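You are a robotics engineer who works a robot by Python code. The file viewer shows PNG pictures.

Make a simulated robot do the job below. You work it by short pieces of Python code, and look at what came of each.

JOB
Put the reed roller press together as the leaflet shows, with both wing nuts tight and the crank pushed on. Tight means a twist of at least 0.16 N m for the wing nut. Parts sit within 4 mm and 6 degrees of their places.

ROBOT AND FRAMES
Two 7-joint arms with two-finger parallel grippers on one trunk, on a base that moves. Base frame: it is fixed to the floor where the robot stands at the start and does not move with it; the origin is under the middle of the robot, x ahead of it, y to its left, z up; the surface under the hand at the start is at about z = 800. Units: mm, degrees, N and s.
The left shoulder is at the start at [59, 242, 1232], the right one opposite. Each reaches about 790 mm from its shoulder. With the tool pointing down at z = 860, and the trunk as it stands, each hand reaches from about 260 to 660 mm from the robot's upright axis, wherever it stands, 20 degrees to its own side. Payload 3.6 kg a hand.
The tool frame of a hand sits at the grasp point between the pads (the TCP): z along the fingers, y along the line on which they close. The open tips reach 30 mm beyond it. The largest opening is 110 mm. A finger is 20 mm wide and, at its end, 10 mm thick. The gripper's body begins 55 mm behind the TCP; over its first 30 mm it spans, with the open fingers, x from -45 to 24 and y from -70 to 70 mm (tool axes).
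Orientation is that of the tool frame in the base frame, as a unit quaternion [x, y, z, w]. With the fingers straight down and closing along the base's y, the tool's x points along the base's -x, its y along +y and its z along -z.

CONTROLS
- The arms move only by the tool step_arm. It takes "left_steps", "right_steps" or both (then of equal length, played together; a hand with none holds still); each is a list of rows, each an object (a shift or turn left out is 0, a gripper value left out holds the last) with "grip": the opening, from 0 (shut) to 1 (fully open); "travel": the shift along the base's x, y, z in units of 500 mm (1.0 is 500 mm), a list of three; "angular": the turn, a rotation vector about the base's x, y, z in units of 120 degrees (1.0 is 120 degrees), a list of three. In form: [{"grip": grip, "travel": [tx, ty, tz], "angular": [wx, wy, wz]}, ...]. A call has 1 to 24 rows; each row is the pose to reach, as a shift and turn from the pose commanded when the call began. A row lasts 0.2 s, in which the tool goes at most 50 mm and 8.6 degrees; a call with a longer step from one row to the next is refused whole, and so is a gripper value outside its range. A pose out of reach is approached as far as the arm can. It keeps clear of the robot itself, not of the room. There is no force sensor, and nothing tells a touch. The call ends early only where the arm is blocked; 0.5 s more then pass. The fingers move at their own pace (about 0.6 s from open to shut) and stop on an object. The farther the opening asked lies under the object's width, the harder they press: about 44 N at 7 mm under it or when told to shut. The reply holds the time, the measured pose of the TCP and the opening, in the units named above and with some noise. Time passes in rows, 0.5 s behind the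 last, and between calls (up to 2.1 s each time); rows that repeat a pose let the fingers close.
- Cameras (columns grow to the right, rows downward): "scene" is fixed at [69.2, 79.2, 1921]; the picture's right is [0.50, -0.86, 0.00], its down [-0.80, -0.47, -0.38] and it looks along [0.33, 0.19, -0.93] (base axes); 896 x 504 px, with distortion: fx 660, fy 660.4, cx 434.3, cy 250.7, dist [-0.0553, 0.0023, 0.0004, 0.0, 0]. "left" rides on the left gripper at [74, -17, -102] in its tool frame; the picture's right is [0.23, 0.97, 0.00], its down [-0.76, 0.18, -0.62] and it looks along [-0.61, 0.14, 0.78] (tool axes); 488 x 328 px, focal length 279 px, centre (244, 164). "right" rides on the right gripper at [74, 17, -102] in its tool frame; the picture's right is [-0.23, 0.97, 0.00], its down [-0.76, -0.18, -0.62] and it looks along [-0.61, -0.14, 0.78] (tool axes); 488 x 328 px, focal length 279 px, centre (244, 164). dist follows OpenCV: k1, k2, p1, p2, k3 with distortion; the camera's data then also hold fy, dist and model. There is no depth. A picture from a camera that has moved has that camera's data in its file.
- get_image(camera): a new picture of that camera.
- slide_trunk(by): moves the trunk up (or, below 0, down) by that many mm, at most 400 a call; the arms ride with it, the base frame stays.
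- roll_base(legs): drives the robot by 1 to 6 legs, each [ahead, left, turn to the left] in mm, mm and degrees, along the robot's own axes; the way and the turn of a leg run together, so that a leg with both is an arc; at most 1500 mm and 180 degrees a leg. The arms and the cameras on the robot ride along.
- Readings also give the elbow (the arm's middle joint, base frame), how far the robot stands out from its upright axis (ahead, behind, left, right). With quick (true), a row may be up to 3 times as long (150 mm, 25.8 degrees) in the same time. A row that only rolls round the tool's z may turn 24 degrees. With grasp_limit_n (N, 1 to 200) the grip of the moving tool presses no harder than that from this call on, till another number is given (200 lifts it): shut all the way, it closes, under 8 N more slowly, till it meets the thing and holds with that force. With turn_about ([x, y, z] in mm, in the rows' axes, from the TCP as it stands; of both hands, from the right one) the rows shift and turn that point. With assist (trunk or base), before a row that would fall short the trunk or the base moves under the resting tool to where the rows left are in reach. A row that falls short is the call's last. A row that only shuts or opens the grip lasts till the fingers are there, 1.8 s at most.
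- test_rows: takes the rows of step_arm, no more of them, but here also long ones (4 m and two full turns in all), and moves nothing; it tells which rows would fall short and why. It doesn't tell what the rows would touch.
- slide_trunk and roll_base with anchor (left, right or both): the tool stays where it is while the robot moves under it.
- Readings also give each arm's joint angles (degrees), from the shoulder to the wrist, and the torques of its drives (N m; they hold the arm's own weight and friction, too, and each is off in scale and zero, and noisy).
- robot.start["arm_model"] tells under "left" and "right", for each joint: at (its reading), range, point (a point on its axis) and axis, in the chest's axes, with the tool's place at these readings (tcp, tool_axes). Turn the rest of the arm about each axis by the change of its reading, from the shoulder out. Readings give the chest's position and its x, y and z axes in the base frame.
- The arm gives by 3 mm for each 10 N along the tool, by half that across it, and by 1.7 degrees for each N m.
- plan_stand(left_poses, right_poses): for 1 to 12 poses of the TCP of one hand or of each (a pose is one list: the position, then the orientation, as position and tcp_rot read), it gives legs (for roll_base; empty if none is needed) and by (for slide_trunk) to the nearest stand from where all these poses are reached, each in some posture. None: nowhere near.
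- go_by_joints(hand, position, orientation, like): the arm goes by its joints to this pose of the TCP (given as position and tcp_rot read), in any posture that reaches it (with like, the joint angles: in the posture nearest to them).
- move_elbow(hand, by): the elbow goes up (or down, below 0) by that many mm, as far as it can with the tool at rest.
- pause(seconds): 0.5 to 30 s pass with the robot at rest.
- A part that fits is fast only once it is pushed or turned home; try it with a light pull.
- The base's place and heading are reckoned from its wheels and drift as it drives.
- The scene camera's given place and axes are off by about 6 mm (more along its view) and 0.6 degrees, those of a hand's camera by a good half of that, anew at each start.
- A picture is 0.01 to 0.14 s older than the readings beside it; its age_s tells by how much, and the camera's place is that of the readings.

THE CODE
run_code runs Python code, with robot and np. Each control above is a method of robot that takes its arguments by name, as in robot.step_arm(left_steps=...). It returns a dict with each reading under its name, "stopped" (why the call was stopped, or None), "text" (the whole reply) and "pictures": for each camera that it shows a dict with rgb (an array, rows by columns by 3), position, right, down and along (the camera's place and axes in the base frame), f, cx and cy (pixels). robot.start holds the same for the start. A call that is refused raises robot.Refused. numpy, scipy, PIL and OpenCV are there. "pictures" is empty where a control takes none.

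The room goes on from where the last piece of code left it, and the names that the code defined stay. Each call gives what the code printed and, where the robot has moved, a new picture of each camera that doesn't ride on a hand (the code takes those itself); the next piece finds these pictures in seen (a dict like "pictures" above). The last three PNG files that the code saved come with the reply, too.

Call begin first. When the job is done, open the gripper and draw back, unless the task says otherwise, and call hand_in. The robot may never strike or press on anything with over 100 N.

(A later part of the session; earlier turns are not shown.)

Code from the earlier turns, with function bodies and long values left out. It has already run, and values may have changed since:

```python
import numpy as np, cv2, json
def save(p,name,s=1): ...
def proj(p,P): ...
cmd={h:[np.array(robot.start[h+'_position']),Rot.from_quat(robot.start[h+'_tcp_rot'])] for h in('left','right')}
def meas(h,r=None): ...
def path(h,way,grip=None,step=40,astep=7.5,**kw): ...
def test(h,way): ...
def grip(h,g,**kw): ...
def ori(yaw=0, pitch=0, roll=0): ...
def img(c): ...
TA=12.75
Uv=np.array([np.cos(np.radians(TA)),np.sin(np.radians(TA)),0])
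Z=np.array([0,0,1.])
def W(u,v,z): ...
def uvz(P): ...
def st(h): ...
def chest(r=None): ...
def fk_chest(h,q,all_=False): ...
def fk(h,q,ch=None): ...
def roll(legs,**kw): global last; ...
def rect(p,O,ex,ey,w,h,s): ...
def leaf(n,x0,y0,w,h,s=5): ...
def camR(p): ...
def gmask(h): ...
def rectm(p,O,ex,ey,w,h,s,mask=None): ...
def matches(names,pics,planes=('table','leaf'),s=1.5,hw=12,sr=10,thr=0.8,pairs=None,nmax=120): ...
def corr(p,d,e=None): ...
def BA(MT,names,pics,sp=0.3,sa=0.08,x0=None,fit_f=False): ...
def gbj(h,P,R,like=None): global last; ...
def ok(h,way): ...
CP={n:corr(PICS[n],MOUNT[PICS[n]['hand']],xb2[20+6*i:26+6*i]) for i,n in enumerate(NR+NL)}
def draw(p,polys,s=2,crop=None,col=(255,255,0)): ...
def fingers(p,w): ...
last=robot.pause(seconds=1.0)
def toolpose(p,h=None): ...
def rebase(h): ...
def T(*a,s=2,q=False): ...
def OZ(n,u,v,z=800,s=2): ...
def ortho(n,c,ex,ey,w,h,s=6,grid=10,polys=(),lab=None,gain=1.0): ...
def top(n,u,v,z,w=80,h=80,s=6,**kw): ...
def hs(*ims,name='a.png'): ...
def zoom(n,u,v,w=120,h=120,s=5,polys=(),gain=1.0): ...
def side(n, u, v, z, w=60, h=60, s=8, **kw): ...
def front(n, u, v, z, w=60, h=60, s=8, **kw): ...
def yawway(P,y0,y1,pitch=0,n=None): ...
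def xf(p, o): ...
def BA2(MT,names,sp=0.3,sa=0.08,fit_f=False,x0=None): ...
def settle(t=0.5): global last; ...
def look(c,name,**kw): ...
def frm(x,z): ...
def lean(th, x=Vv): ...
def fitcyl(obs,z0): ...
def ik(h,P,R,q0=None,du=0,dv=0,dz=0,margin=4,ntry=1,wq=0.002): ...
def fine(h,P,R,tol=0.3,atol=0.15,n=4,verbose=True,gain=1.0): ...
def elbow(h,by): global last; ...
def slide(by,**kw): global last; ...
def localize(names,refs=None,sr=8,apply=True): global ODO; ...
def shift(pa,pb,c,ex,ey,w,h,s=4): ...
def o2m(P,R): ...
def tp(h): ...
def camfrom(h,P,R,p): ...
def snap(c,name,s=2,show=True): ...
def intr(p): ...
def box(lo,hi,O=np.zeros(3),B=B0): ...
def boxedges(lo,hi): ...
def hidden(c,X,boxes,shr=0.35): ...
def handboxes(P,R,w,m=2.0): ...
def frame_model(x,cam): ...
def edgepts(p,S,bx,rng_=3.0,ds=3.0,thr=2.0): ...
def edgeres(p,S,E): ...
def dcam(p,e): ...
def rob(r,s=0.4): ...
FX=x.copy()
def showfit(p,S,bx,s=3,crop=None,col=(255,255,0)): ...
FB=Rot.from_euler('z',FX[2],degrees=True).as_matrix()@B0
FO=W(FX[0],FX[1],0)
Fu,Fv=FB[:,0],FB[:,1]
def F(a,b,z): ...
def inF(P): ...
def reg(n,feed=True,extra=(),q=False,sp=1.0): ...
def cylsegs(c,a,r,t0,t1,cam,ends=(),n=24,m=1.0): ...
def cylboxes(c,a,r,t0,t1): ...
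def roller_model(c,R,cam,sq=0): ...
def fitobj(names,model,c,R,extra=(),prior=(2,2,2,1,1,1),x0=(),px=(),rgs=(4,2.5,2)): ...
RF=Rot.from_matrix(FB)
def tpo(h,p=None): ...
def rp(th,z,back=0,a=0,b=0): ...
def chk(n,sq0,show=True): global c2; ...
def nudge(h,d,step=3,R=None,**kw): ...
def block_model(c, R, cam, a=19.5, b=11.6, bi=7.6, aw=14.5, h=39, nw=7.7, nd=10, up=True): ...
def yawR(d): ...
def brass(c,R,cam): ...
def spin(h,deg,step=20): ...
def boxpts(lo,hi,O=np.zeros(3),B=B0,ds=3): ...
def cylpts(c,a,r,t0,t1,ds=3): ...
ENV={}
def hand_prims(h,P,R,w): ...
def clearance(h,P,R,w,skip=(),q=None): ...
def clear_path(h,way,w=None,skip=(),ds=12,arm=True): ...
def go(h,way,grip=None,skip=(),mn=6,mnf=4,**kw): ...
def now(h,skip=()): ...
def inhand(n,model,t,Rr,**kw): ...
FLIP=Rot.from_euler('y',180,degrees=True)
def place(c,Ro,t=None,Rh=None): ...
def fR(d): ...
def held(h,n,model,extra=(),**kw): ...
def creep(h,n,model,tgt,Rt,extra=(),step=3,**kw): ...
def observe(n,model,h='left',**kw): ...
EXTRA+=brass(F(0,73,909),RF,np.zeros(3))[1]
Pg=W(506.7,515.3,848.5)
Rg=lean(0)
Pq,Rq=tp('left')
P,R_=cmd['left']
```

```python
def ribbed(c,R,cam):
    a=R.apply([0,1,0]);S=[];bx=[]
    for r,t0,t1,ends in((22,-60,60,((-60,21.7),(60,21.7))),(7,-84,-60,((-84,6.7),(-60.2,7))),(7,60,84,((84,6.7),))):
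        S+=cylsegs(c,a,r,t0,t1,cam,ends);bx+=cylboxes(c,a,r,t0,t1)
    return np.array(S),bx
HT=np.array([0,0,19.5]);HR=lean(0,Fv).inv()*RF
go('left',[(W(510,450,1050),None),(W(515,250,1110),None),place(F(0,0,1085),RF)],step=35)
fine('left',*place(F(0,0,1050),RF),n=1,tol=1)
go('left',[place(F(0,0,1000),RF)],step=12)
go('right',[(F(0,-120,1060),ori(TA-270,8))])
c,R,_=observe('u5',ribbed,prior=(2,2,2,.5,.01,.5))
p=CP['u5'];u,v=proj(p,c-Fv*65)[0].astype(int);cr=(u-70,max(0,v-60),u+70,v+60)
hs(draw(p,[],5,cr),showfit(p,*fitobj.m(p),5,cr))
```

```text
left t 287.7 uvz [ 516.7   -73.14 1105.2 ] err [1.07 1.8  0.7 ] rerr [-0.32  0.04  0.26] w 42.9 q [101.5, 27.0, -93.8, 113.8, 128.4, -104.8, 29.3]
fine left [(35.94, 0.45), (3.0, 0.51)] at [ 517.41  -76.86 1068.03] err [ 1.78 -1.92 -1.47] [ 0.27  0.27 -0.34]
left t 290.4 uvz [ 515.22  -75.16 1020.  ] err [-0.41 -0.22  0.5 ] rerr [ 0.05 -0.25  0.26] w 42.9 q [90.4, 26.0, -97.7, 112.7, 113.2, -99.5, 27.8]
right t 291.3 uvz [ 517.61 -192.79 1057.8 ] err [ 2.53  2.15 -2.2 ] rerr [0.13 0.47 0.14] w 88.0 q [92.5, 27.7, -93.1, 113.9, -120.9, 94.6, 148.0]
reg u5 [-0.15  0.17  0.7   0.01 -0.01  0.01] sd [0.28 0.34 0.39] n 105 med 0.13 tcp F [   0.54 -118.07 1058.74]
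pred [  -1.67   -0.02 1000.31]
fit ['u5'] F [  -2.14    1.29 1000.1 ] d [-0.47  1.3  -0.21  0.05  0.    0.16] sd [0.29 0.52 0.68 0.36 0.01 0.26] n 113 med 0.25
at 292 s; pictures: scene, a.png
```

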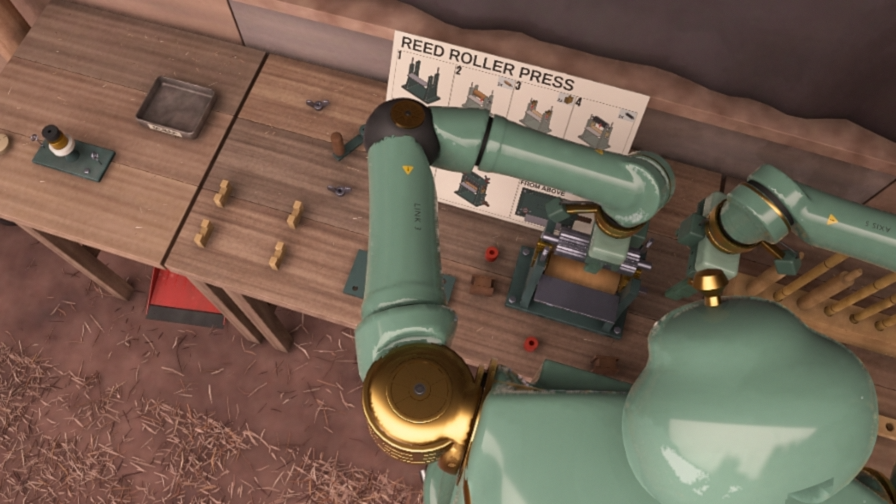

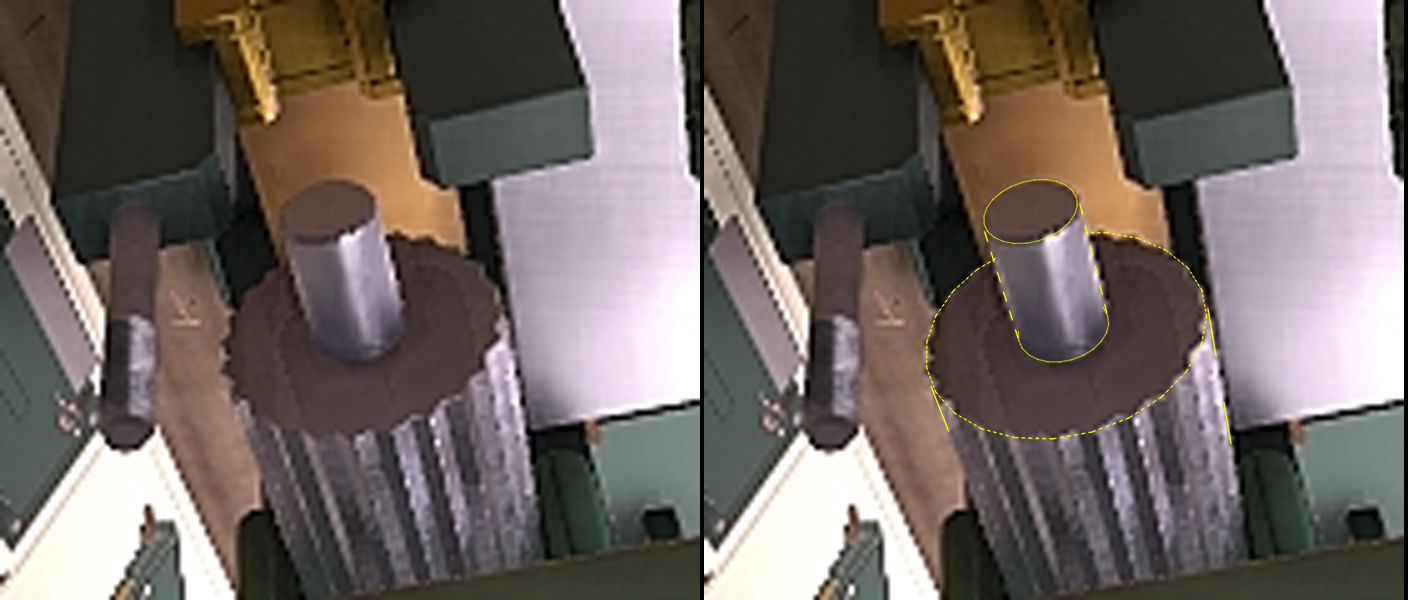

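```python
rebase('left');nudge('left',[2.0,-1.0,-10],step=5);nudge('left',[0,0,-18],step=6)
c,R,_=observe('u6',ribbed,prior=(2,2,2,.5,.01,.5))
go('right',[(F(4,-150,1040),ori(TA-270,20)),(F(4,-160,1000),ori(TA-270,28))])
c,R,_=observe('u7',ribbed,prior=(2,2,2,.5,.01,.5))
Pl,Rl=tp('left');c,R,_=fitobj(['u6','u7'],ribbed,c,R,extra=handboxes(Pl,Rl,43),prior=(2,2,2,.5,.01,.5));print('in hand',Rl.inv().apply(c-Pl),(RF.inv()*R).as_euler('zyx',degrees=True))
p=CP['u7'];u,v=proj(p,c-Fv*65)[0].astype(int);cr=(u-60,max(0,v-80),u+60,v+40)
hs(showfit(p,*fitobj.m(p),5,cr))
```

```text
left t 292.6 uvz [ 518.21  -76.45 1011.5 ] err [ 2.8  -0.52  1.97] rerr [ 0.02 -0.1  -0.11] w 42.9 q [89.1, 25.6, -97.9, 111.5, 111.8, -98.9, 26.9]
left t 293.6 uvz [520.13 -75.66 992.4 ] err [4.73 0.28 0.87] rerr [-0.14 -0.08 -0.11] w 42.9 q [86.7, 25.5, -98.6, 110.4, 108.7, -97.7, 25.9]
reg u6 [-0.05 -0.06  0.13 -0.   -0.01  0.01] sd [0.28 0.35 0.39] n 105 med 0.15 tcp F [   0.59 -118.11 1058.84]
pred [  2.3   -0.29 972.21]
fit ['u6'] F [  1.33   0.71 971.87] d [-0.97  1.   -0.33  0.15  0.    0.06] sd [0.25 0.6  0.84 0.39 0.01 0.23] n 105 med 0.27
right t 295.4 uvz [ 520.35 -236.88  999.4 ] err [ 1.45 -1.92 -0.6 ] rerr [-0.28 -0.14 -0.33] w 88.0 q [74.4, 45.9, -86.7, 118.2, -118.4, 70.9, 140.6]
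reg u7 [-0.54  0.42  1.    0.02 -0.02  0.02] sd [0.27 0.39 0.3 ] n 106 med 0.17 tcp F [   3.37 -160.54 1000.96]
pred [  1.49  -0.72 972.42]
fit ['u7'] F [  1.08   0.8  973.35] d [-0.4   1.52  0.94  0.23  0.   -0.15] sd [0.48 1.31 0.72 0.38 0.01 0.38] n 59 med 0.21
fit ['u6', 'u7'] F [  1.43  -0.5  974.14] d [ 0.35 -1.3   0.79  0.34  0.   -0.1 ] sd [0.23 0.28 0.46 0.34 0.01 0.2 ] n 165 med 0.33
in hand [ 0.17 -0.14 17.73] [ 0.   -0.18  0.57]
at 296 s; pictures: scene, a.png
```

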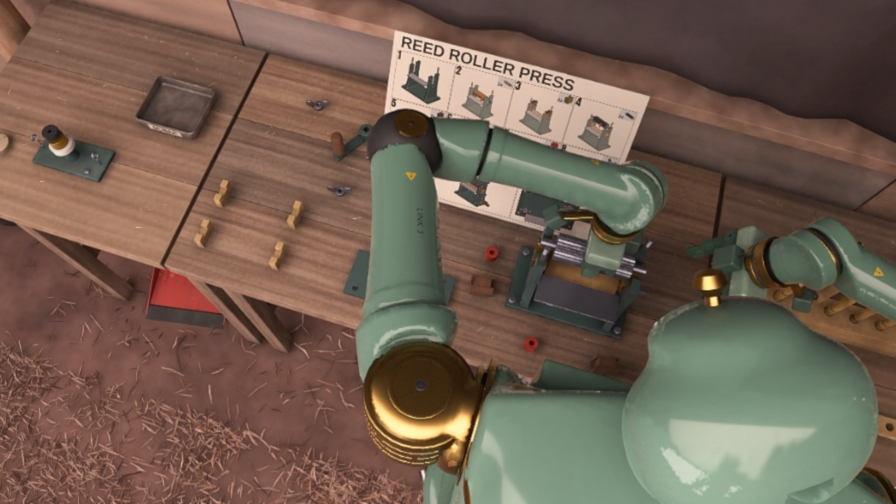

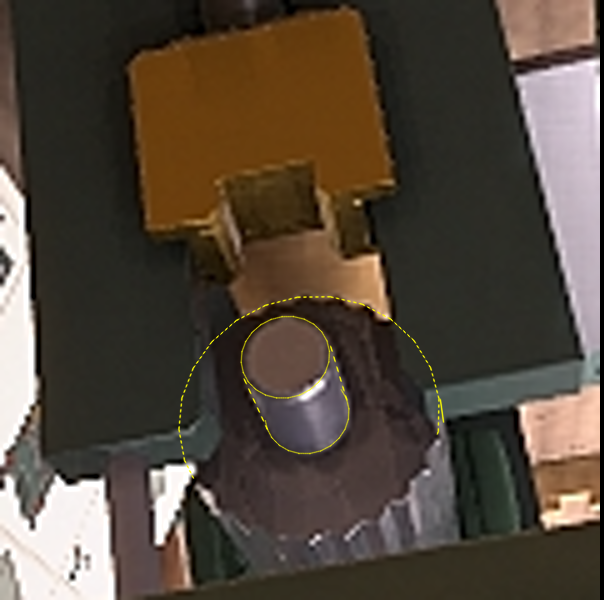

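```python
HT=np.array([0.17,-0.14,17.7])
print(clear_path('left',[place(F(0,0,946),RF)],w=52))
rebase('left');path('left',[place(F(0,0,965),RF)],step=3)
c,R,_=observe('u7',ribbed,prior=(1,.5,1,.4,.01,.3))
rebase('left');path('left',[place(F(0,0,956),RF)],step=3)
c,R,_=observe('u7',ribbed,prior=(1,.5,1,.4,.01,.3));print(last['left_joint torques'])
assert inF(c)[2]<958.5 and abs(inF(c)[0])<1.6
rebase('left');path('left',[place(F(0,0,946),RF)],step=2.5)
c,R,_=observe('u8',ribbed,prior=(1,.5,1,.4,.01,.3));print(last['left_joint torques'])
p=CP['u8'];u,v=proj(p,c-Fv*65)[0].astype(int);cr=(u-60,max(0,v-60),u+60,v+60)
hs(draw(p,[],5,cr))
```

```text
{'body': (23.7, 'studR', 1), 'back': (30.8, 'studR', 2), 'fing': (11.7, 'tray', 2), 'cam': (18.6, 'studL', 2), 'wrist': (65.2, 'studR', 2), 'arm': (89.0, 'studL', 2)}
left t 296.9 uvz [517.   -74.54 983.4 ] err [1.23 0.57 0.7 ] rerr [-0.02 -0.16 -0.4 ] w 42.9 q [85.6, 25.4, -98.9, 110.2, 107.3, -97.2, 25.2]
reg u7 [ 0.11 -0.26  0.13 -0.   -0.02 -0.01] sd [0.27 0.39 0.29] n 119 med 0.14 tcp F [   3.46 -160.38 1000.91]
pred [  0.14  -0.48 965.82]
fit ['u7'] F [ -0.21  -0.36 965.42] d [-0.35  0.13 -0.4   0.25 -0.   -0.08] sd [0.3  0.47 0.44 0.32 0.01 0.23] n 65 med 0.24
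left t 298.7 uvz [515.28 -73.53 973.7 ] err [-0.49  1.58  0.  ] rerr [ 0.   -0.    0.17] w 42.9 q [84.4, 25.6, -99.4, 110.0, 105.7, -96.4, 25.4]
reg u7 [ 0.01 -0.04  0.02 -0.   -0.02 -0.  ] sd [0.27 0.39 0.29] n 122 med 0.15 tcp F [   3.47 -160.42 1000.93]
pred [ -1.67   1.41 955.86]
fit ['u7'] F [ -1.26   1.55 955.72] d [ 0.41  0.15 -0.15 -0.11 -0.   -0.01] sd [0.33 0.48 0.47 0.34 0.01 0.26] n 60 med 0.38
[16.02, 1.1, 8.32, 1.08, -0.03, 0.12, 0.02]
left t 300.5 uvz [518.06 -76.62 966.7 ] err [ 2.3  -1.51  3.  ] rerr [-0.2  -0.3   0.17] w 42.9 q [83.2, 25.1, -99.5, 108.8, 104.2, -95.7, 24.6]
reg u8 [-0.1   0.02 -0.2  -0.01 -0.02  0.01] sd [0.27 0.39 0.29] n 121 med 0.16 tcp F [   3.24 -160.16 1000.95]
pred [  0.53  -0.69 947.52]
fit ['u8'] F [  0.33  -0.61 946.68] d [-0.2   0.09 -0.84  0.17  0.   -0.01] sd [0.3  0.48 0.46 0.33 0.01 0.24] n 62 med 0.31
[13.1, 0.36, 6.43, 1.33, 0.17, 0.45, -0.04]
at 301 s; pictures: scene, a.png
```

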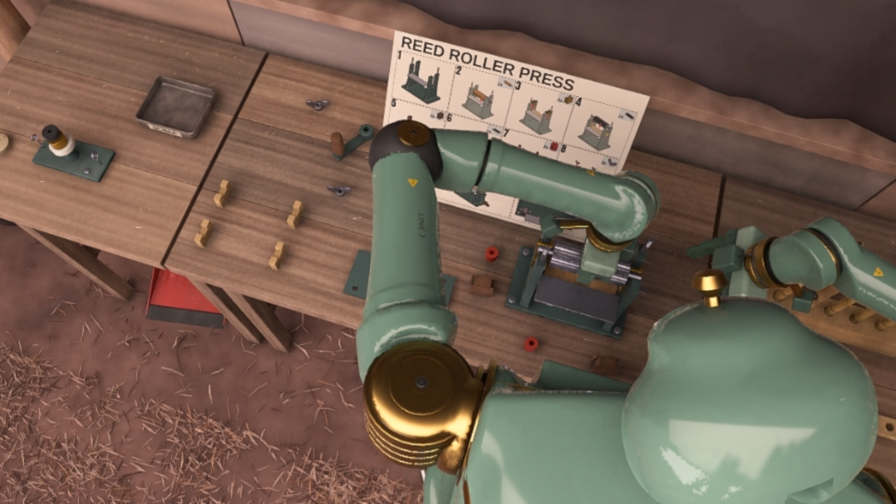

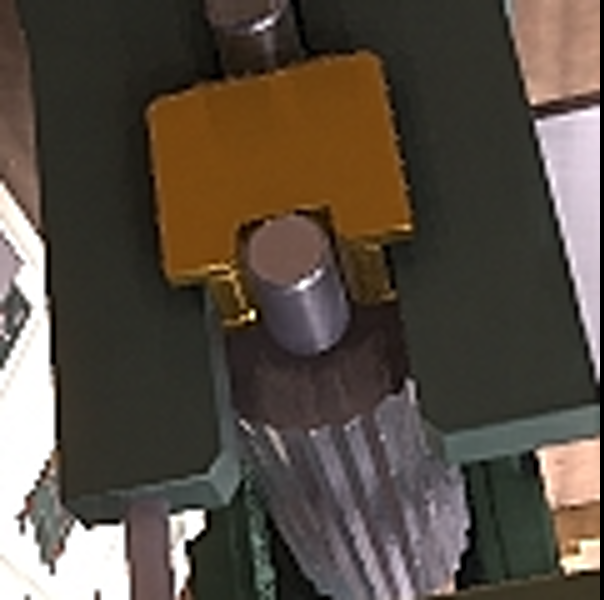

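```python
grip('left',54/110)
P,R_=cmd['left'];path('left',[(P+Z*35,None)],step=8)
ENV['upper']=np.vstack([cylpts(F(0,0,946.5),Fv,22,-60,60),cylpts(F(0,0,946.5),Fv,7,-84,84)])
go('left',[(P+Z*130,None),(W(500,150,1110),ori(TA-60,0))])
look('right','u9',show=False);reg('u9',extra=ribbed(F(0,0,946.5),RF,Z)[1]);c,R,_=fitobj(['u9'],ribbed,F(0,0,946.5),RF,prior=(1,1,1,.4,.01,.3))
EXTRA+=ribbed(F(0,0,946.5),RF,Z)[1]
hs(top('k9',398,-158,838,60,60,7,gain=1.5),top('f2',398,-158,838,60,60,7,gain=1.5),top('p3',474,75,838,60,60,7,gain=1.5),top('p9',474,75,838,60,60,7,gain=1.5))
```

```text
left t 301.8 uvz [517.59 -77.34 963.2 ] err [ 1.83 -2.23 -0.5 ] rerr [-0.25 -0.05 -0.15] w 53.8 q [82.9, 25.0, -99.5, 108.6, 104.0, -95.5, 24.2]
left t 303.2 uvz [518.19 -74.71 998.6 ] err [ 2.42  0.41 -0.1 ] rerr [-0.25 -0.05 -0.15] w 53.8 q [87.7, 25.7, -98.5, 111.0, 109.7, -97.7, 25.8]
left t 305.6 uvz [ 501.53  148.89 1111.3 ] err [ 1.53 -1.11  1.3 ] rerr [ 0.09 -0.07 -0.19] w 53.8 q [107.1, 68.0, -98.7, 125.8, 130.3, -108.9, 32.0]
reg u9 [-0.47  0.34  0.82  0.01 -0.03  0.02] sd [0.27 0.4  0.29] n 115 med 0.16 tcp F [   3.19 -160.41 1001.02]
fit ['u9'] F [  0.68   0.43 946.37] d [ 0.68  0.43 -0.13  0.15  0.   -0.08] sd [0.23 0.84 0.5  0.34 0.01 0.19] n 66 med 0.26
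at 306 s; pictures: scene, a.png
```

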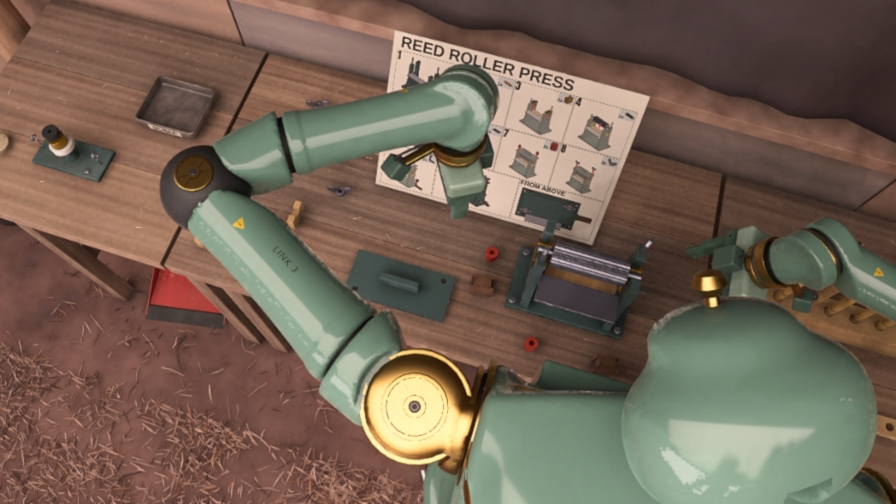

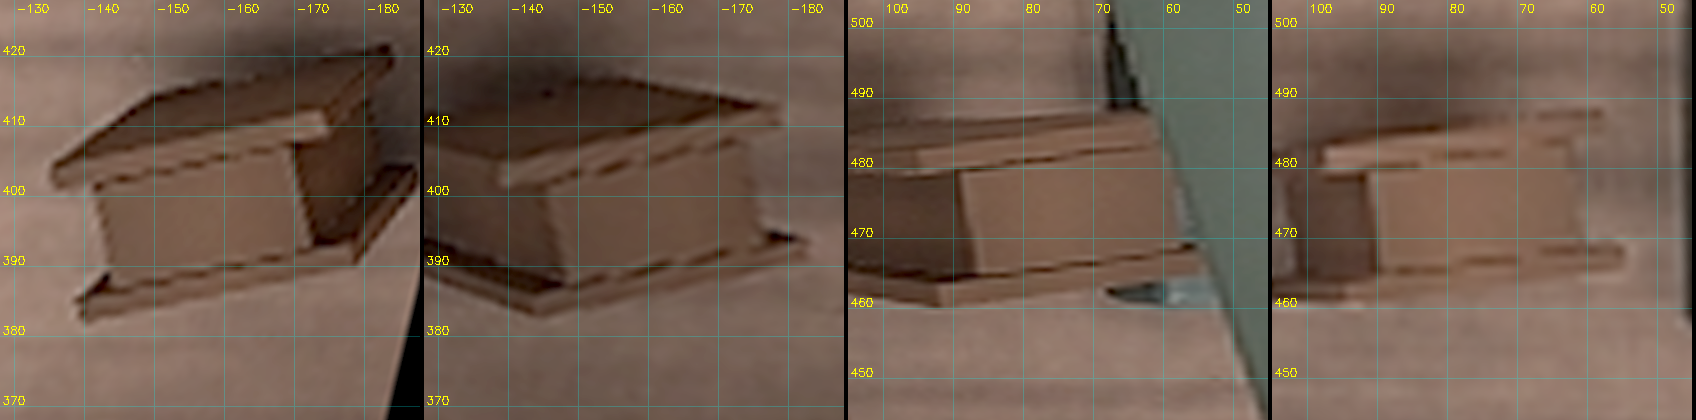

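```python
def brownm(c,R,cam,h=44,a=20,b=11.3,bi=7.65,aw=14.55): return block_model(c,R,cam,a,b,bi,aw,h,0,0,up=False)
c,R,xs=fitobj(['k9','f2','g1','f10','f8','h2'][:4],brownm,W(398,-158.3,800.7),yawR(-78.4),prior=(2,2,.2,.05,.05,3),x0=[44,20,11.3,7.65,14.55],px=[3,.5,.5,.5,.5]);BN2=(c,R);print(uvz(c),R.as_euler('zyx',degrees=True)[0]-TA)
m2=fitobj.m
c,R,xs=fitobj(['p3','p9','p8','p4'],brownm,W(474.3,76.5,800.7),yawR(-82.3),prior=(2,2,.2,.05,.05,3),x0=[44,20,11.3,7.65,14.55],px=[3,.5,.5,.5,.5]);BN1=(c,R);print(uvz(c),R.as_euler('zyx',degrees=True)[0]-TA)
def zoomP(n,P,w=70,h=70,s=6,gain=1.6,polys=()):
    u,v=proj(CP[n],P)[0].astype(int);p=dict(CP[n]);p['rgb']=(255*(p['rgb']/255.)**(1/gain)).astype(np.uint8)
    x0=int(np.clip(u-w//2,0,488-w));y0=int(np.clip(v-h//2,0,328-h));return draw(p,polys,s,(x0,y0,x0+w,y0+h))
hs(zoomP('f5',BN2[0]+Z*20),zoomP('f2',BN2[0]+Z*20),zoomP('p4',BN1[0]+Z*20),zoomP('b7',BN2[0]+Z*20))
```

```text
fit ['k9', 'f2', 'g1', 'f10'] F [-117.12  -83.58  800.69] d [ 0.13  0.31 -0.01  0.01 -0.   -0.14 40.96 19.7  11.3   7.69 14.25] sd [0.09 0.14 0.2  0.05 0.05 0.22 0.27 0.15 0.06 0.11 0.14] n 268 med 0.18
[ 398.13 -157.99  800.69] -78.54266092909934
fit ['p3', 'p9', 'p8', 'p4'] F [-42.   152.33 800.69] d [ 0.02  1.07 -0.01  0.   -0.    0.3  41.75 19.95 11.18  7.77 14.5 ] sd [0.1  0.26 0.2  0.05 0.05 0.3  0.41 0.22 0.08 0.08 0.19] n 234 med 0.18
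[474.32  77.57 800.69] -82.00413344896693
at 306 s; pictures: a.png
```

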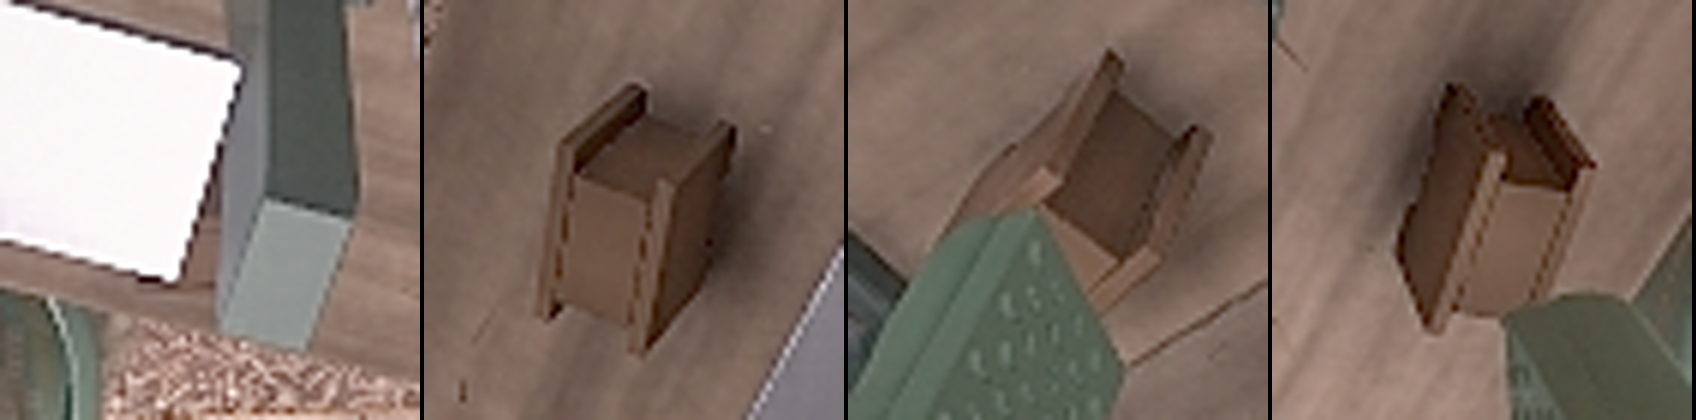

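```python
def brown(c,R,cam): return block_model(c,R,cam,19.9,11.3,7.7,14.4,41.2,0,0,up=False)
ENV['brown2']=boxpts([-20,-11.3,0],[20,11.3,41.2],BN2[0],BN2[1].as_matrix());ENV['brown1']=boxpts([-20,-11.3,0],[20,11.3,41.2],BN1[0],BN1[1].as_matrix())
rebase('right')
yb=BN2[1].as_euler('zyx',degrees=True)[0]+180;Rg=ori(yb,0);Pg=BN2[0]+Z*54.5-Rg.apply([5,0,0])
go('right',[(W(470,-240,1010),ori(TA-265,10)),(W(410,-200,960),Rg),(Pg+Z*40,Rg)],grip=0.42,step=25)
look('right','c1',show=False)
c,R,_=fitobj(['c1'],brown,*BN2,prior=(2,2,.3,.05,.05,2));print(uvz(c),R.as_euler('zyx',degrees=True)[0]-TA)
rebase('right');yb=R.as_euler('zyx',degrees=True)[0]+180;Rg=ori(yb,0);Pg=c+Z*54.5-Rg.apply([5,0,0])
go('right',[(Pg+Z*22,Rg),(Pg,Rg)],step=10)
fine('right',Pg,Rg,tol=1.0,atol=0.5,n=1)
grip('right',0.0);del ENV['brown2']
P,R_=cmd['right'];go('right',[(P+Z*40,None)],step=10)
look('right','c2',show=False)
HT,_=inhand('c2',brown,[5,0,54],FLIP,prior=(1.5,1.5,1.5,.3,.3,.5));HR=FLIP
hs(draw(CP['c2'],[],4,(170,40,320,220)),showfit(CP['c2'],*fitobj.m(CP['c2']),4,(170,40,320,220)))
```

```text
CLEARANCE {'body': (2.9, 'cheeks', 16), 'back': (12.3, 'cheeks', 19), 'fing': (-6.3, 'tray', 19), 'cam': (57.6, 'rack', 0), 'wrist': (49.9, 'cheeks', 19), 'arm': (44.0, 'rack', 19)}
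Traceback (most recent call last):
  File "code81", line 6, in <module>
    go('right',[(W(470,-240,1010),ori(TA-265,10)),(W(410,-200,960),Rg),(Pg+Z*40,Rg)],grip=0.42,step=25)
    ~~^^^^^^^^^^^^^^^^^^^^^^^^^^^^^^^^^^^^^^^^^^^^^^^^^^^^^^^^^^^^^^^^^^^^^^^^^^^^^^^^^^^^^^^^^^^^^^^^^
  File "code59", line 66, in go
    if bad: print('CLEARANCE',cl);raise RuntimeError('too close')
                                  ^^^^^^^^^^^^^^^^^^^^^^^^^^^^^^^
RuntimeError: too close
at 306 s; pictures: none, as the robot has not moved
```

```python
def blockgrasp(c,yb,pit,tipz,xo=0):
    R=ori(yb,pit);s=np.radians(pit);fw=np.array([np.cos(np.radians(yb)),np.sin(np.radians(yb)),0])
    tip=c+Z*(tipz+10*abs(np.sin(s)))+fw*xo;return tip-R.apply([0,0,30]),R
for pit in(15,20,25,30,35):
    P,R=blockgrasp(BN2[0],yb,pit,23.5,3);print(pit,uvz(P),clearance('right',P,R,38,skip=['brown2']),clearance('right',P+Z*40,R,38,skip=['brown2'])['fing'],ik('right',P,R)[0][:2])
```

```text
15 [ 399.07 -162.66  855.75] {'body': (-6.4, 'tray'), 'back': (12.3, 'cheeks'), 'fing': (15.5, 'tray'), 'cam': (87.0, 'cheeks'), 'wrist': (33.3, 'cheeks')} (5.2, 'tray') (np.float64(0.00011236886727027994), array([  61.68,   24.84, -103.99,  115.12, -150.09,   76.66,  154.55]))
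20 [ 399.57 -165.11  855.8 ] {'body': (-3.2, 'tray'), 'back': (12.3, 'cheeks'), 'fing': (17.5, 'cheeks'), 'cam': (91.1, 'gauge'), 'wrist': (39.3, 'cheeks')} (9.0, 'tray') (np.float64(0.00010376707636647193), array([  58.9 ,   28.56, -101.38,  115.77, -148.13,   71.18,  152.17]))
25 [ 400.05 -167.48  855.6 ] {'body': (0.4, 'tray'), 'back': (12.3, 'cheeks'), 'fing': (17.5, 'cheeks'), 'cam': (77.9, 'gauge'), 'wrist': (47.0, 'cheeks')} (12.7, 'tray') (np.float64(9.304005214095199e-05), array([  56.23,   31.91,  -98.99,  115.89, -145.04,   65.22,  149.4 ]))
30 [ 400.51 -169.75  855.17] {'body': (4.3, 'cheeks'), 'back': (12.4, 'cheeks'), 'fing': (17.5, 'cheeks'), 'cam': (64.6, 'gauge'), 'wrist': (55.8, 'cheeks')} (16.5, 'tray') (np.float64(8.026022426213903e-05), array([  53.75,   34.83,  -96.92,  115.48, -140.71,   58.92,  146.06]))
35 [ 400.95 -171.92  854.5 ] {'body': (4.3, 'cheeks'), 'back': (17.1, 'cheeks'), 'fing': (17.7, 'cheeks'), 'cam': (51.3, 'gauge'), 'wrist': (65.5, 'cheeks')} (20.3, 'tray') (np.float64(6.632759999224723e-05), array([  51.57,   37.31,  -95.28,  114.57, -134.98,   52.43,  141.85]))
at 306 s; pictures: none, as the robot has not moved
```

```python
for pit in(40,44):
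    P,R=blockgrasp(BN2[0],yb,pit,23.5,2);print(pit,uvz(P),clearance('right',P,R,38,skip=['brown2']))
PIT=42
Pg,Rg=blockgrasp(BN2[0],yb,PIT,23.5,2);zt=Rg.apply([0,0,1])
go('right',[(W(470,-245,1000),ori(TA-265,30)),(W(412,-225,940),Rg),(Pg-zt*45,Rg)],grip=38/110,step=25)
look('right','c1',show=False);now('right')
c,R,_=fitobj(['c1'],brown,*BN2,prior=(2,2,.3,.05,.05,2));print(uvz(c),R.as_euler('zyx',degrees=True)[0]-TA)
hs(showfit(CP['c1'],*fitobj.m(CP['c1']),4,(150,0,350,200)))
```

```text
40 [ 401.56 -174.93  853.6 ] {'body': (7.8, 'cheeks'), 'back': (26.4, 'cheeks'), 'fing': (18.9, 'cheeks'), 'cam': (37.6, 'gauge'), 'wrist': (76.1, 'cheeks')}
44 [ 401.87 -176.46  852.71] {'body': (13.7, 'cheeks'), 'back': (33.9, 'cheeks'), 'fing': (20.3, 'cheeks'), 'cam': (27.3, 'gauge'), 'wrist': (83.8, 'cheeks')}
right t 308.3 uvz [ 410.91 -206.27  884.9 ] err [ 3.21 -1.05 -1.71] rerr [ 0.21  0.15 -0.01] w 37.4 q [52.7, 46.8, -93.0, 117.6, -117.5, 44.9, 129.0]
{'body': (41.3, 'cheeks'), 'back': (60.5, 'cheeks'), 'fing': (23.2, 'brown2'), 'cam': (53.6, 'gauge'), 'wrist': (80.2, 'rack'), 'arm': (85.3, 'rack')} [ 357.2  -593.16 1117.6 ]
fit ['c1'] F [-116.27  -84.82  800.81] d [ 0.85 -1.23  0.12 -0.    0.    0.39] sd [0.09 0.51 0.21 0.05 0.05 0.19] n 147 med 0.13
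[ 398.98 -159.23  800.81] -78.15265608140176
at 309 s; pictures: scene, a.png
```

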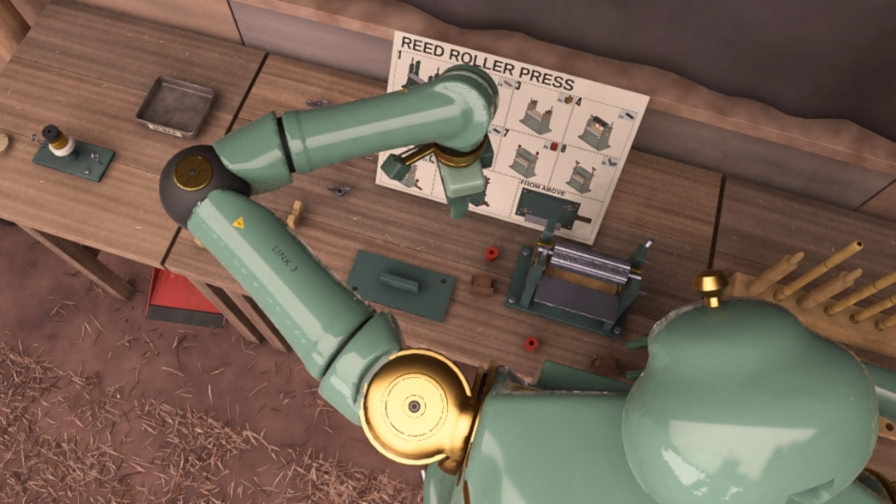

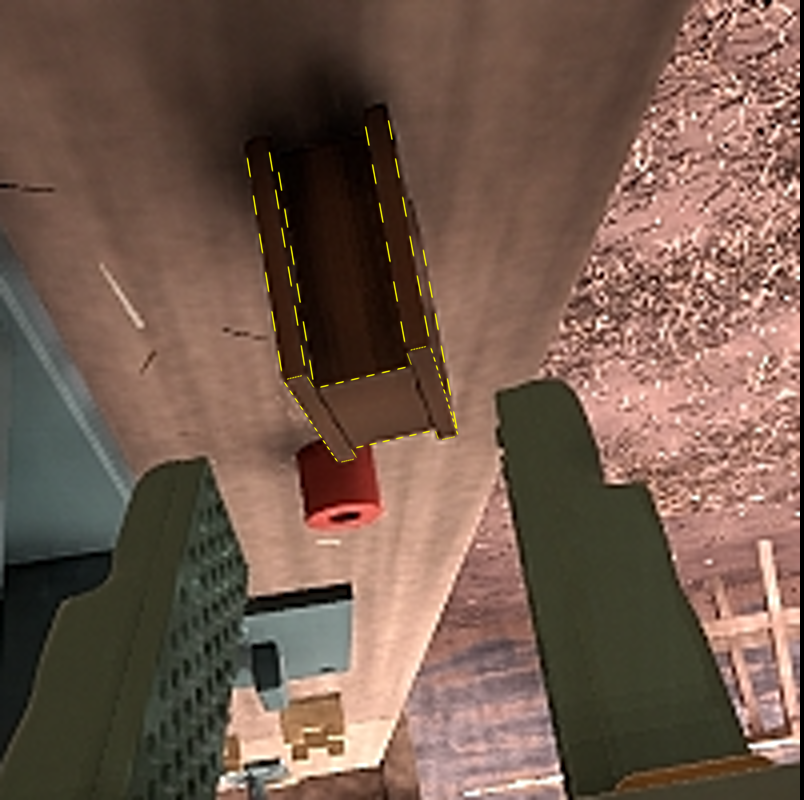

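```python
rebase('right');cB=(c+BN2[0])/2;cB+=(c-cB)@Uv*Uv;yb=R.as_euler('zyx',degrees=True)[0]+180
Pg,Rg=blockgrasp(cB,yb,PIT,23.5,3);zt=Rg.apply([0,0,1])
go('right',[(Pg-zt*25,Rg),(Pg,Rg)],step=8)
fine('right',Pg,Rg,tol=1.0,atol=0.5,n=1)
grip('right',0.0);del ENV['brown2']
p=look('right','c2',show=False);HR=ori(0,PIT).inv();HT=p['R'].inv().apply(cB-p['tcp']);print(HT)
P,R_=cmd['right'];go('right',[(P+Z*12-zt*15,None),(P+Z*40-zt*50,None)],step=10)
look('right','c3',show=False)
for n in('c2','c3'): HT2,_=inhand(n,brown,HT,HR,prior=(1.5,1.5,1.5,.3,.3,.5))
hs(showfit(CP['c3'],*fitobj.m(CP['c3']),4,(170,40,320,220)))
```

```text
closest ('fing', (6.6, 'brown2', 2))
right t 310.6 uvz [ 401.5  -176.26  854.6 ] err [-0.98 -0.93  1.37] rerr [-0.09  0.04 -0.08] w 37.4 q [48.8, 40.1, -93.6, 112.3, -123.3, 43.8, 132.4]
fine right [(2.25, 0.11), (0.9, 0.05)] at [ 403.32 -175.53  852.97] err [ 0.83 -0.21 -0.26] [-0.    0.04 -0.01]
right t 311.9 uvz [ 404.15 -175.42  853.  ] err [0.83 0.11 0.03] rerr [-0.08 -0.   -0.07] w 21.5 q [49.0, 39.9, -93.5, 111.7, -122.7, 43.8, 131.9]
[22.1   0.72 50.58]
  closest ('body', (13.0, 'cheeks', 0))
right t 314.6 uvz [ 411.04 -208.87  931.3 ] err [ 0.85 -0.59  1.17] rerr [-0.08 -0.   -0.07] w 21.5 q [56.7, 49.3, -90.7, 124.5, -118.0, 50.3, 132.4]
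fit ['c2'] F [-115.63  -85.47  801.13] d [ 0.65 -1.28  0.38 -0.08 -0.02  0.08] sd [0.1  0.44 0.15 0.23 0.17 0.27] n 145 med 0.13
in hand [22.87  0.35 49.37] [-0.05  0.08 -0.06]
fit ['c3'] F [-109.33 -117.18  878.22] d [ 0.61 -0.79  0.29  0.01 -0.01  0.09] sd [0.1  0.47 0.16 0.22 0.16 0.26] n 140 med 0.14
in hand [22.57  0.28 49.76] [-0.05 -0.   -0.07]
at 315 s; pictures: scene, a.png
```

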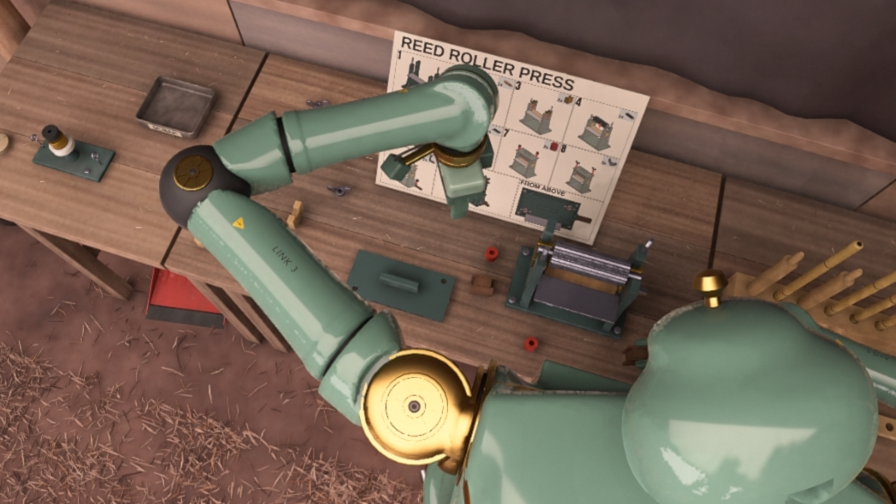

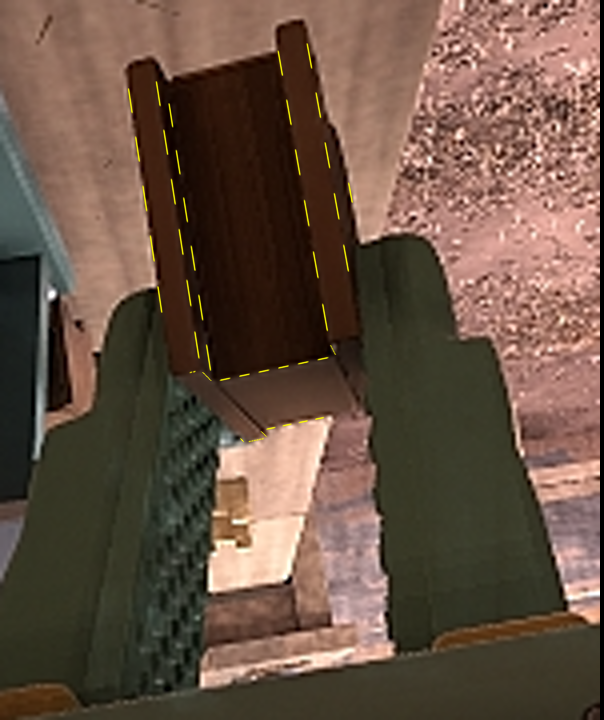

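```python
HT=np.array([22.55,0.3,49.9])
go('right',[(W(440,-230,1050),ori(yb,20)),(W(480,-200,1120),ori(yb,0))])
spin('right',-(TA-(yb-360)))
rebase('right');print(cmd['right'][1].apply([1,0,0]))
go('right',[place(F(-10,-73,1060),fR(0)),place(F(0,-73,1040),fR(0)),place(F(0,-73,992),fR(0))],step=20)
held('right','c4',brown);now('right')
p=CP['c4'];save(showfit(p,*frame_model(FX,p['position']),2.5,(90,0,440,220)),'a.png')
```

```text
right t 317.0 uvz [ 480.63 -196.73 1121.6 ] err [0.63 3.27 1.6 ] rerr [-0.08 -0.08 -0.01] w 21.5 q [103.0, 24.2, -91.4, 118.9, -116.4, 106.9, 138.9]
right t 320.2 uvz [ 482.86 -198.66 1119.2 ] err [ 2.86  1.34 -0.8 ] rerr [ 0.   -0.   -0.12] w 21.5 q [118.6, 21.9, -107.7, 118.8, -98.9, 86.4, -113.9]
[-0.98 -0.22  0.  ]
  closest ('fing', (18.0, 'studR', 14))
right t 323.0 uvz [ 500.   -148.31 1044.7 ] err [ 1.33 -0.14  0.53] rerr [-0.17  0.15 -0.13] w 21.5 q [120.5, -6.5, -126.0, 127.4, -150.4, 89.3, -62.3]
reg c4 [-0.18  0.3   0.16  0.02 -0.01 -0.01] sd [0.28 0.21 0.26] n 71 med 0.08 tcp F [ -16.82  -72.81 1044.24]
held at F [ -0.33 -72.64 992.03] rot [-0.04  0.15 -0.12]
{'body': (92.9, 'studL'), 'back': (118.4, 'cheeks'), 'fing': (18.3, 'studR'), 'cam': (112.4, 'cheeks'), 'wrist': (140.8, 'cheeks'), 'arm': (178.9, 'cheeks')} [ 466.79 -325.44 1393.1 ]
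at 324 s; pictures: scene, a.png
```

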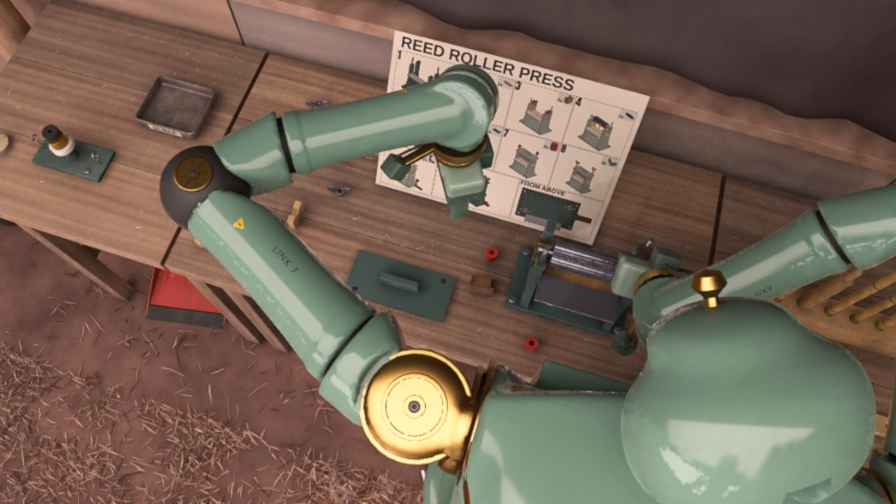

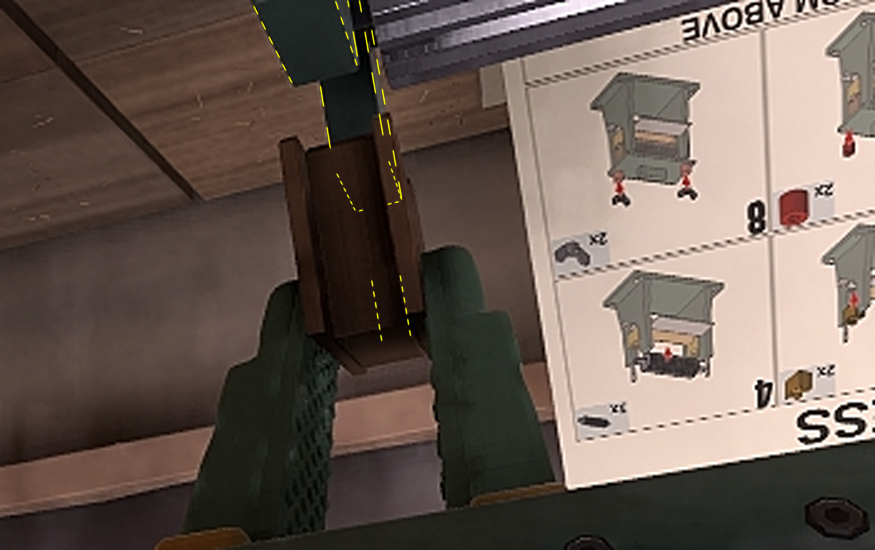

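```python
print(clear_path('right',[place(F(0,-73,948),fR(0))]));test('right',[place(F(0,-73,947),fR(0))])
c,_=creep('right','c4',brown,(0,-73,985),fR(0))
c,_=creep('right','c4',brown,(0,-73,982),fR(0))
if abs(c[1]+73)>0.6 or abs(c[0])>1.2: c,_=creep('right','c4',brown,(0,-73,981.3),fR(0))
assert abs(c[1]+73)<0.9
c,_=creep('right','c4',brown,(0,-73,976),fR(0),step=2);print(last['right_joint torques'])
inhand('c4',brown,HT,HR,prior=(1.5,1.5,1.5,.3,1,.5))
p=CP['c4'];save(draw(p,[],4,(170,0,330,170)),'a.png')
```

```text
{'body': (53.3, 'cheeks', 3), 'back': (82.6, 'cheeks', 3), 'fing': (3.2, 'upper', 3), 'cam': (88.4, 'cheeks', 3), 'wrist': (101.1, 'cheeks', 3), 'arm': (140.3, 'cheeks', 3)}
every row is in reach
held at F [ -1.15 -73.1  986.02] rot [-0.13  0.11 -0.08]
held at F [  0.19 -72.82 981.23] rot [-0.06 -0.35  0.09]
held at F [ -0.61 -73.54 976.38] rot [-0.08  0.14  0.08]
[11.56, 2.46, 4.4, -0.94, -0.33, 0.31, -0.06]
fit ['c4'] F [ -1.31 -73.39 976.55] d [-0.7   0.15  0.16  0.01  0.2   0.42] sd [0.46 0.12 0.16 0.17 0.34 0.26] n 155 med 0.18
in hand [22.96  0.45 49.31] [-0.29  0.2  -0.31]
at 328 s; pictures: scene, a.png
```

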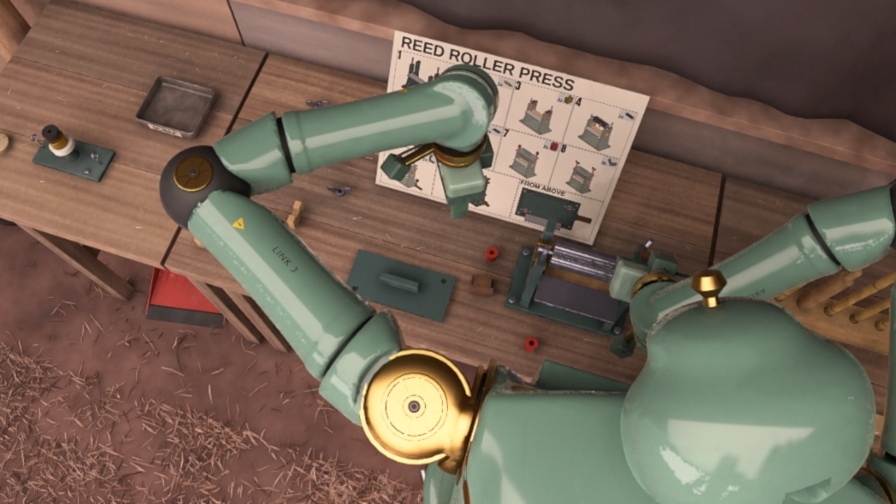

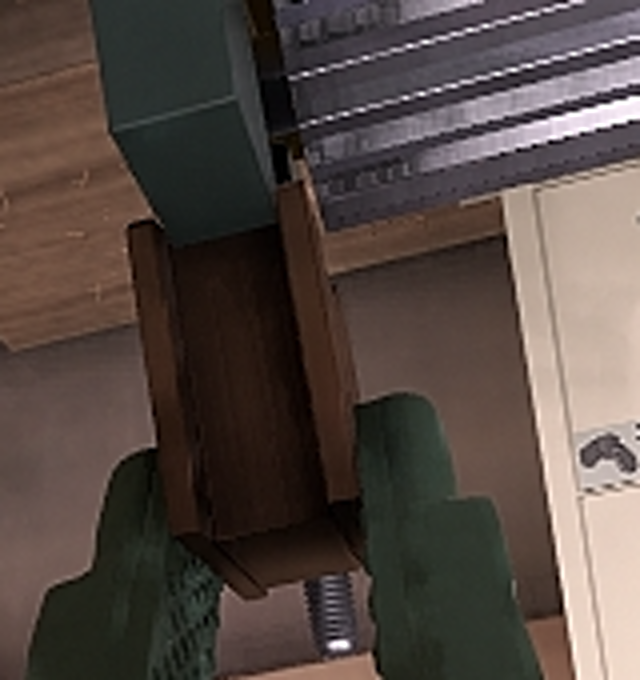

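```python
HT=np.array([22.75,0.35,49.6])
for z in(970,962,953):
    c,_=creep('right','c4',brown,(0,-73,z),fR(0),step=3);assert c[2]<z+2.2
for z in(949.5,947):
    c,_=creep('right','c4',brown,(0,-73,z),fR(0),step=2);print(last['right_joint torques'])
inhand('c4',brown,HT,HR,prior=(1.5,1.5,1.5,.3,1,.5))
p=CP['c4'];save(draw(p,[],4,(170,20,330,190)),'a.png')
```

```text
held at F [ -0.02 -73.17 970.64] rot [-0.1  -0.21  0.07]
held at F [  0.28 -73.36 961.28] rot [-0.11 -0.23 -0.02]
held at F [  0.28 -73.19 954.23] rot [0.27 0.34 0.27]
held at F [  0.4  -72.34 949.13] rot [-0.22 -0.2  -0.07]
[11.01, 1.98, 5.54, -0.88, -0.82, -0.3, -0.01]
held at F [  0.07 -72.31 949.01] rot [-0.17 -0.48  0.03]
[9.34, 1.6, 4.28, -0.56, -0.3, -0.55, 0.0]
fit ['c4'] F [ -0.39 -72.13 949.16] d [-0.46  0.18  0.15  0.14  0.32  0.43] sd [0.69 0.15 0.19 0.2  0.33 0.32] n 95 med 0.16
in hand [22.99  0.53 49.18] [-0.39  0.33 -0.22]
at 335 s; pictures: scene, a.png
```

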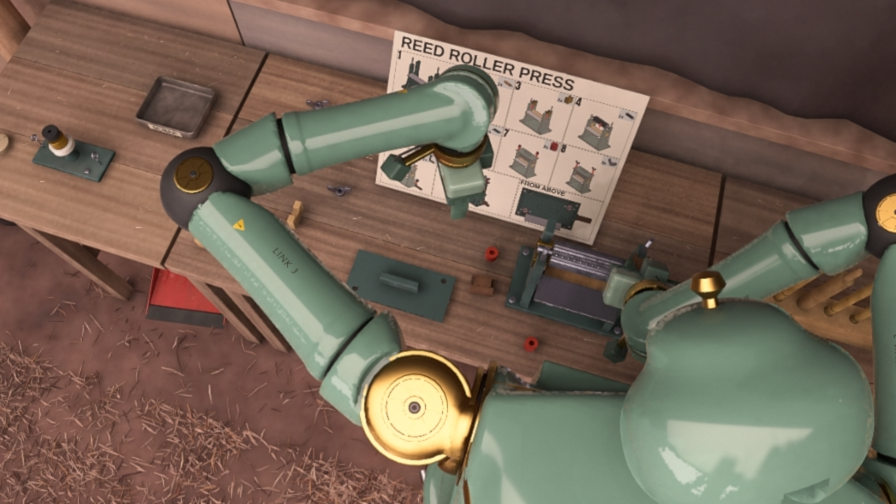

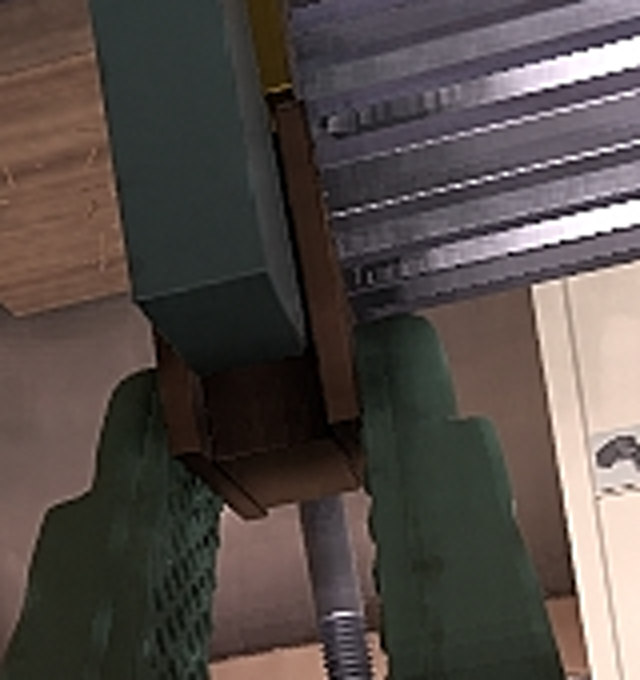

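```python
grip('right',34/110)
P,R_=cmd['right'];path('right',[(P-R_.apply([0,0,20])+Z*15,None)],step=8)
ENV['brownR']=boxpts([-20,-84.5,949],[20,-61.5,990.3],FO,FB);EXTRA+=brown(F(0,-73,949),RF,Z)[1]
go('right',[(F(-40,-100,1080),ori(TA,25)),(F(-10,-130,1110),ori(TA,0))])
spin('right',270)
rebase('left')
yb=BN1[1].as_euler('zyx',degrees=True)[0];Pg,Rg=blockgrasp(BN1[0],yb,0,24.5,5)
go('left',[(W(478,100,1080),Rg),(Pg+Z*40,Rg)],grip=38/110,step=25)
look('left','c5',show=False)
c,R,_=fitobj(['c5'],brown,*BN1,prior=(2,2,.3,.05,.05,2));print(uvz(c),R.as_euler('zyx',degrees=True)[0]-TA)
rebase('left');yb=R.as_euler('zyx',degrees=True)[0];Pg,Rg=blockgrasp(c,yb,0,24.5,5)
go('left',[(Pg+Z*22,Rg),(Pg,Rg)],step=10)
fine('left',Pg,Rg,tol=1.0,atol=0.5,n=1)
grip('left',0.0);del ENV['brown1']
p=look('left','c6',show=False);print(p['R'].inv().apply(c-p['tcp']))
P,R_=cmd['left'];go('left',[(P+Z*40,None)],step=10)
look('left','c7',show=False)
HR=FLIP
for n in('c6','c7'): HT,_=inhand(n,brown,[5,0,54],FLIP,prior=(1.5,1.5,1.0,.3,.3,.5))
hs(draw(CP['c7'],[],3,(170,40,320,220)),showfit(CP['c7'],*fitobj.m(CP['c7']),3,(170,40,320,220)))
```

```text
right t 335.3 uvz [ 499.6 -147.8  998.3] err [ 0.95 -0.3  -2.65] rerr [-0.08  0.51  0.41] w 33.9 q [114.4, -9.5, -131.2, 124.2, -156.6, 89.8, -59.1]
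STOPPED None [('right hand out of reach, approached as far as the arm can', "row 4 (row 4: the arm would meet the robot's body; short by 6.0 mm and 0.0 degrees)")]
right t 337.1 uvz [ 491.06 -147.92 1017.3 ] err [  5.92  -0.51 -13.4 ] rerr [-0.18  0.63  0.38] w 33.9 q [118.6, -9.7, -128.8, 127.3, -153.2, 89.8, -58.3]
Traceback (most recent call last):
  File "code88", line 3, in <module>
    P,R_=cmd['right'];path('right',[(P-R_.apply([0,0,20])+Z*15,None)],step=8)
                      ~~~~^^^^^^^^^^^^^^^^^^^^^^^^^^^^^^^^^^^^^^^^^^^^^^^^^^^
  File "code3", line 50, in path
    return play(h,rows_to(h,way,step=step,astep=astep),grip,**kw)
  File "code7", line 12, in play
    print('STOPPED',last['stopped'],[(k,last[k]) for k in bad]); st(h); sync(h); raise RuntimeError('stopped')
                                                                                 ^^^^^^^^^^^^^^^^^^^^^^^^^^^^^
RuntimeError: stopped
at 337 s; pictures: scene
```

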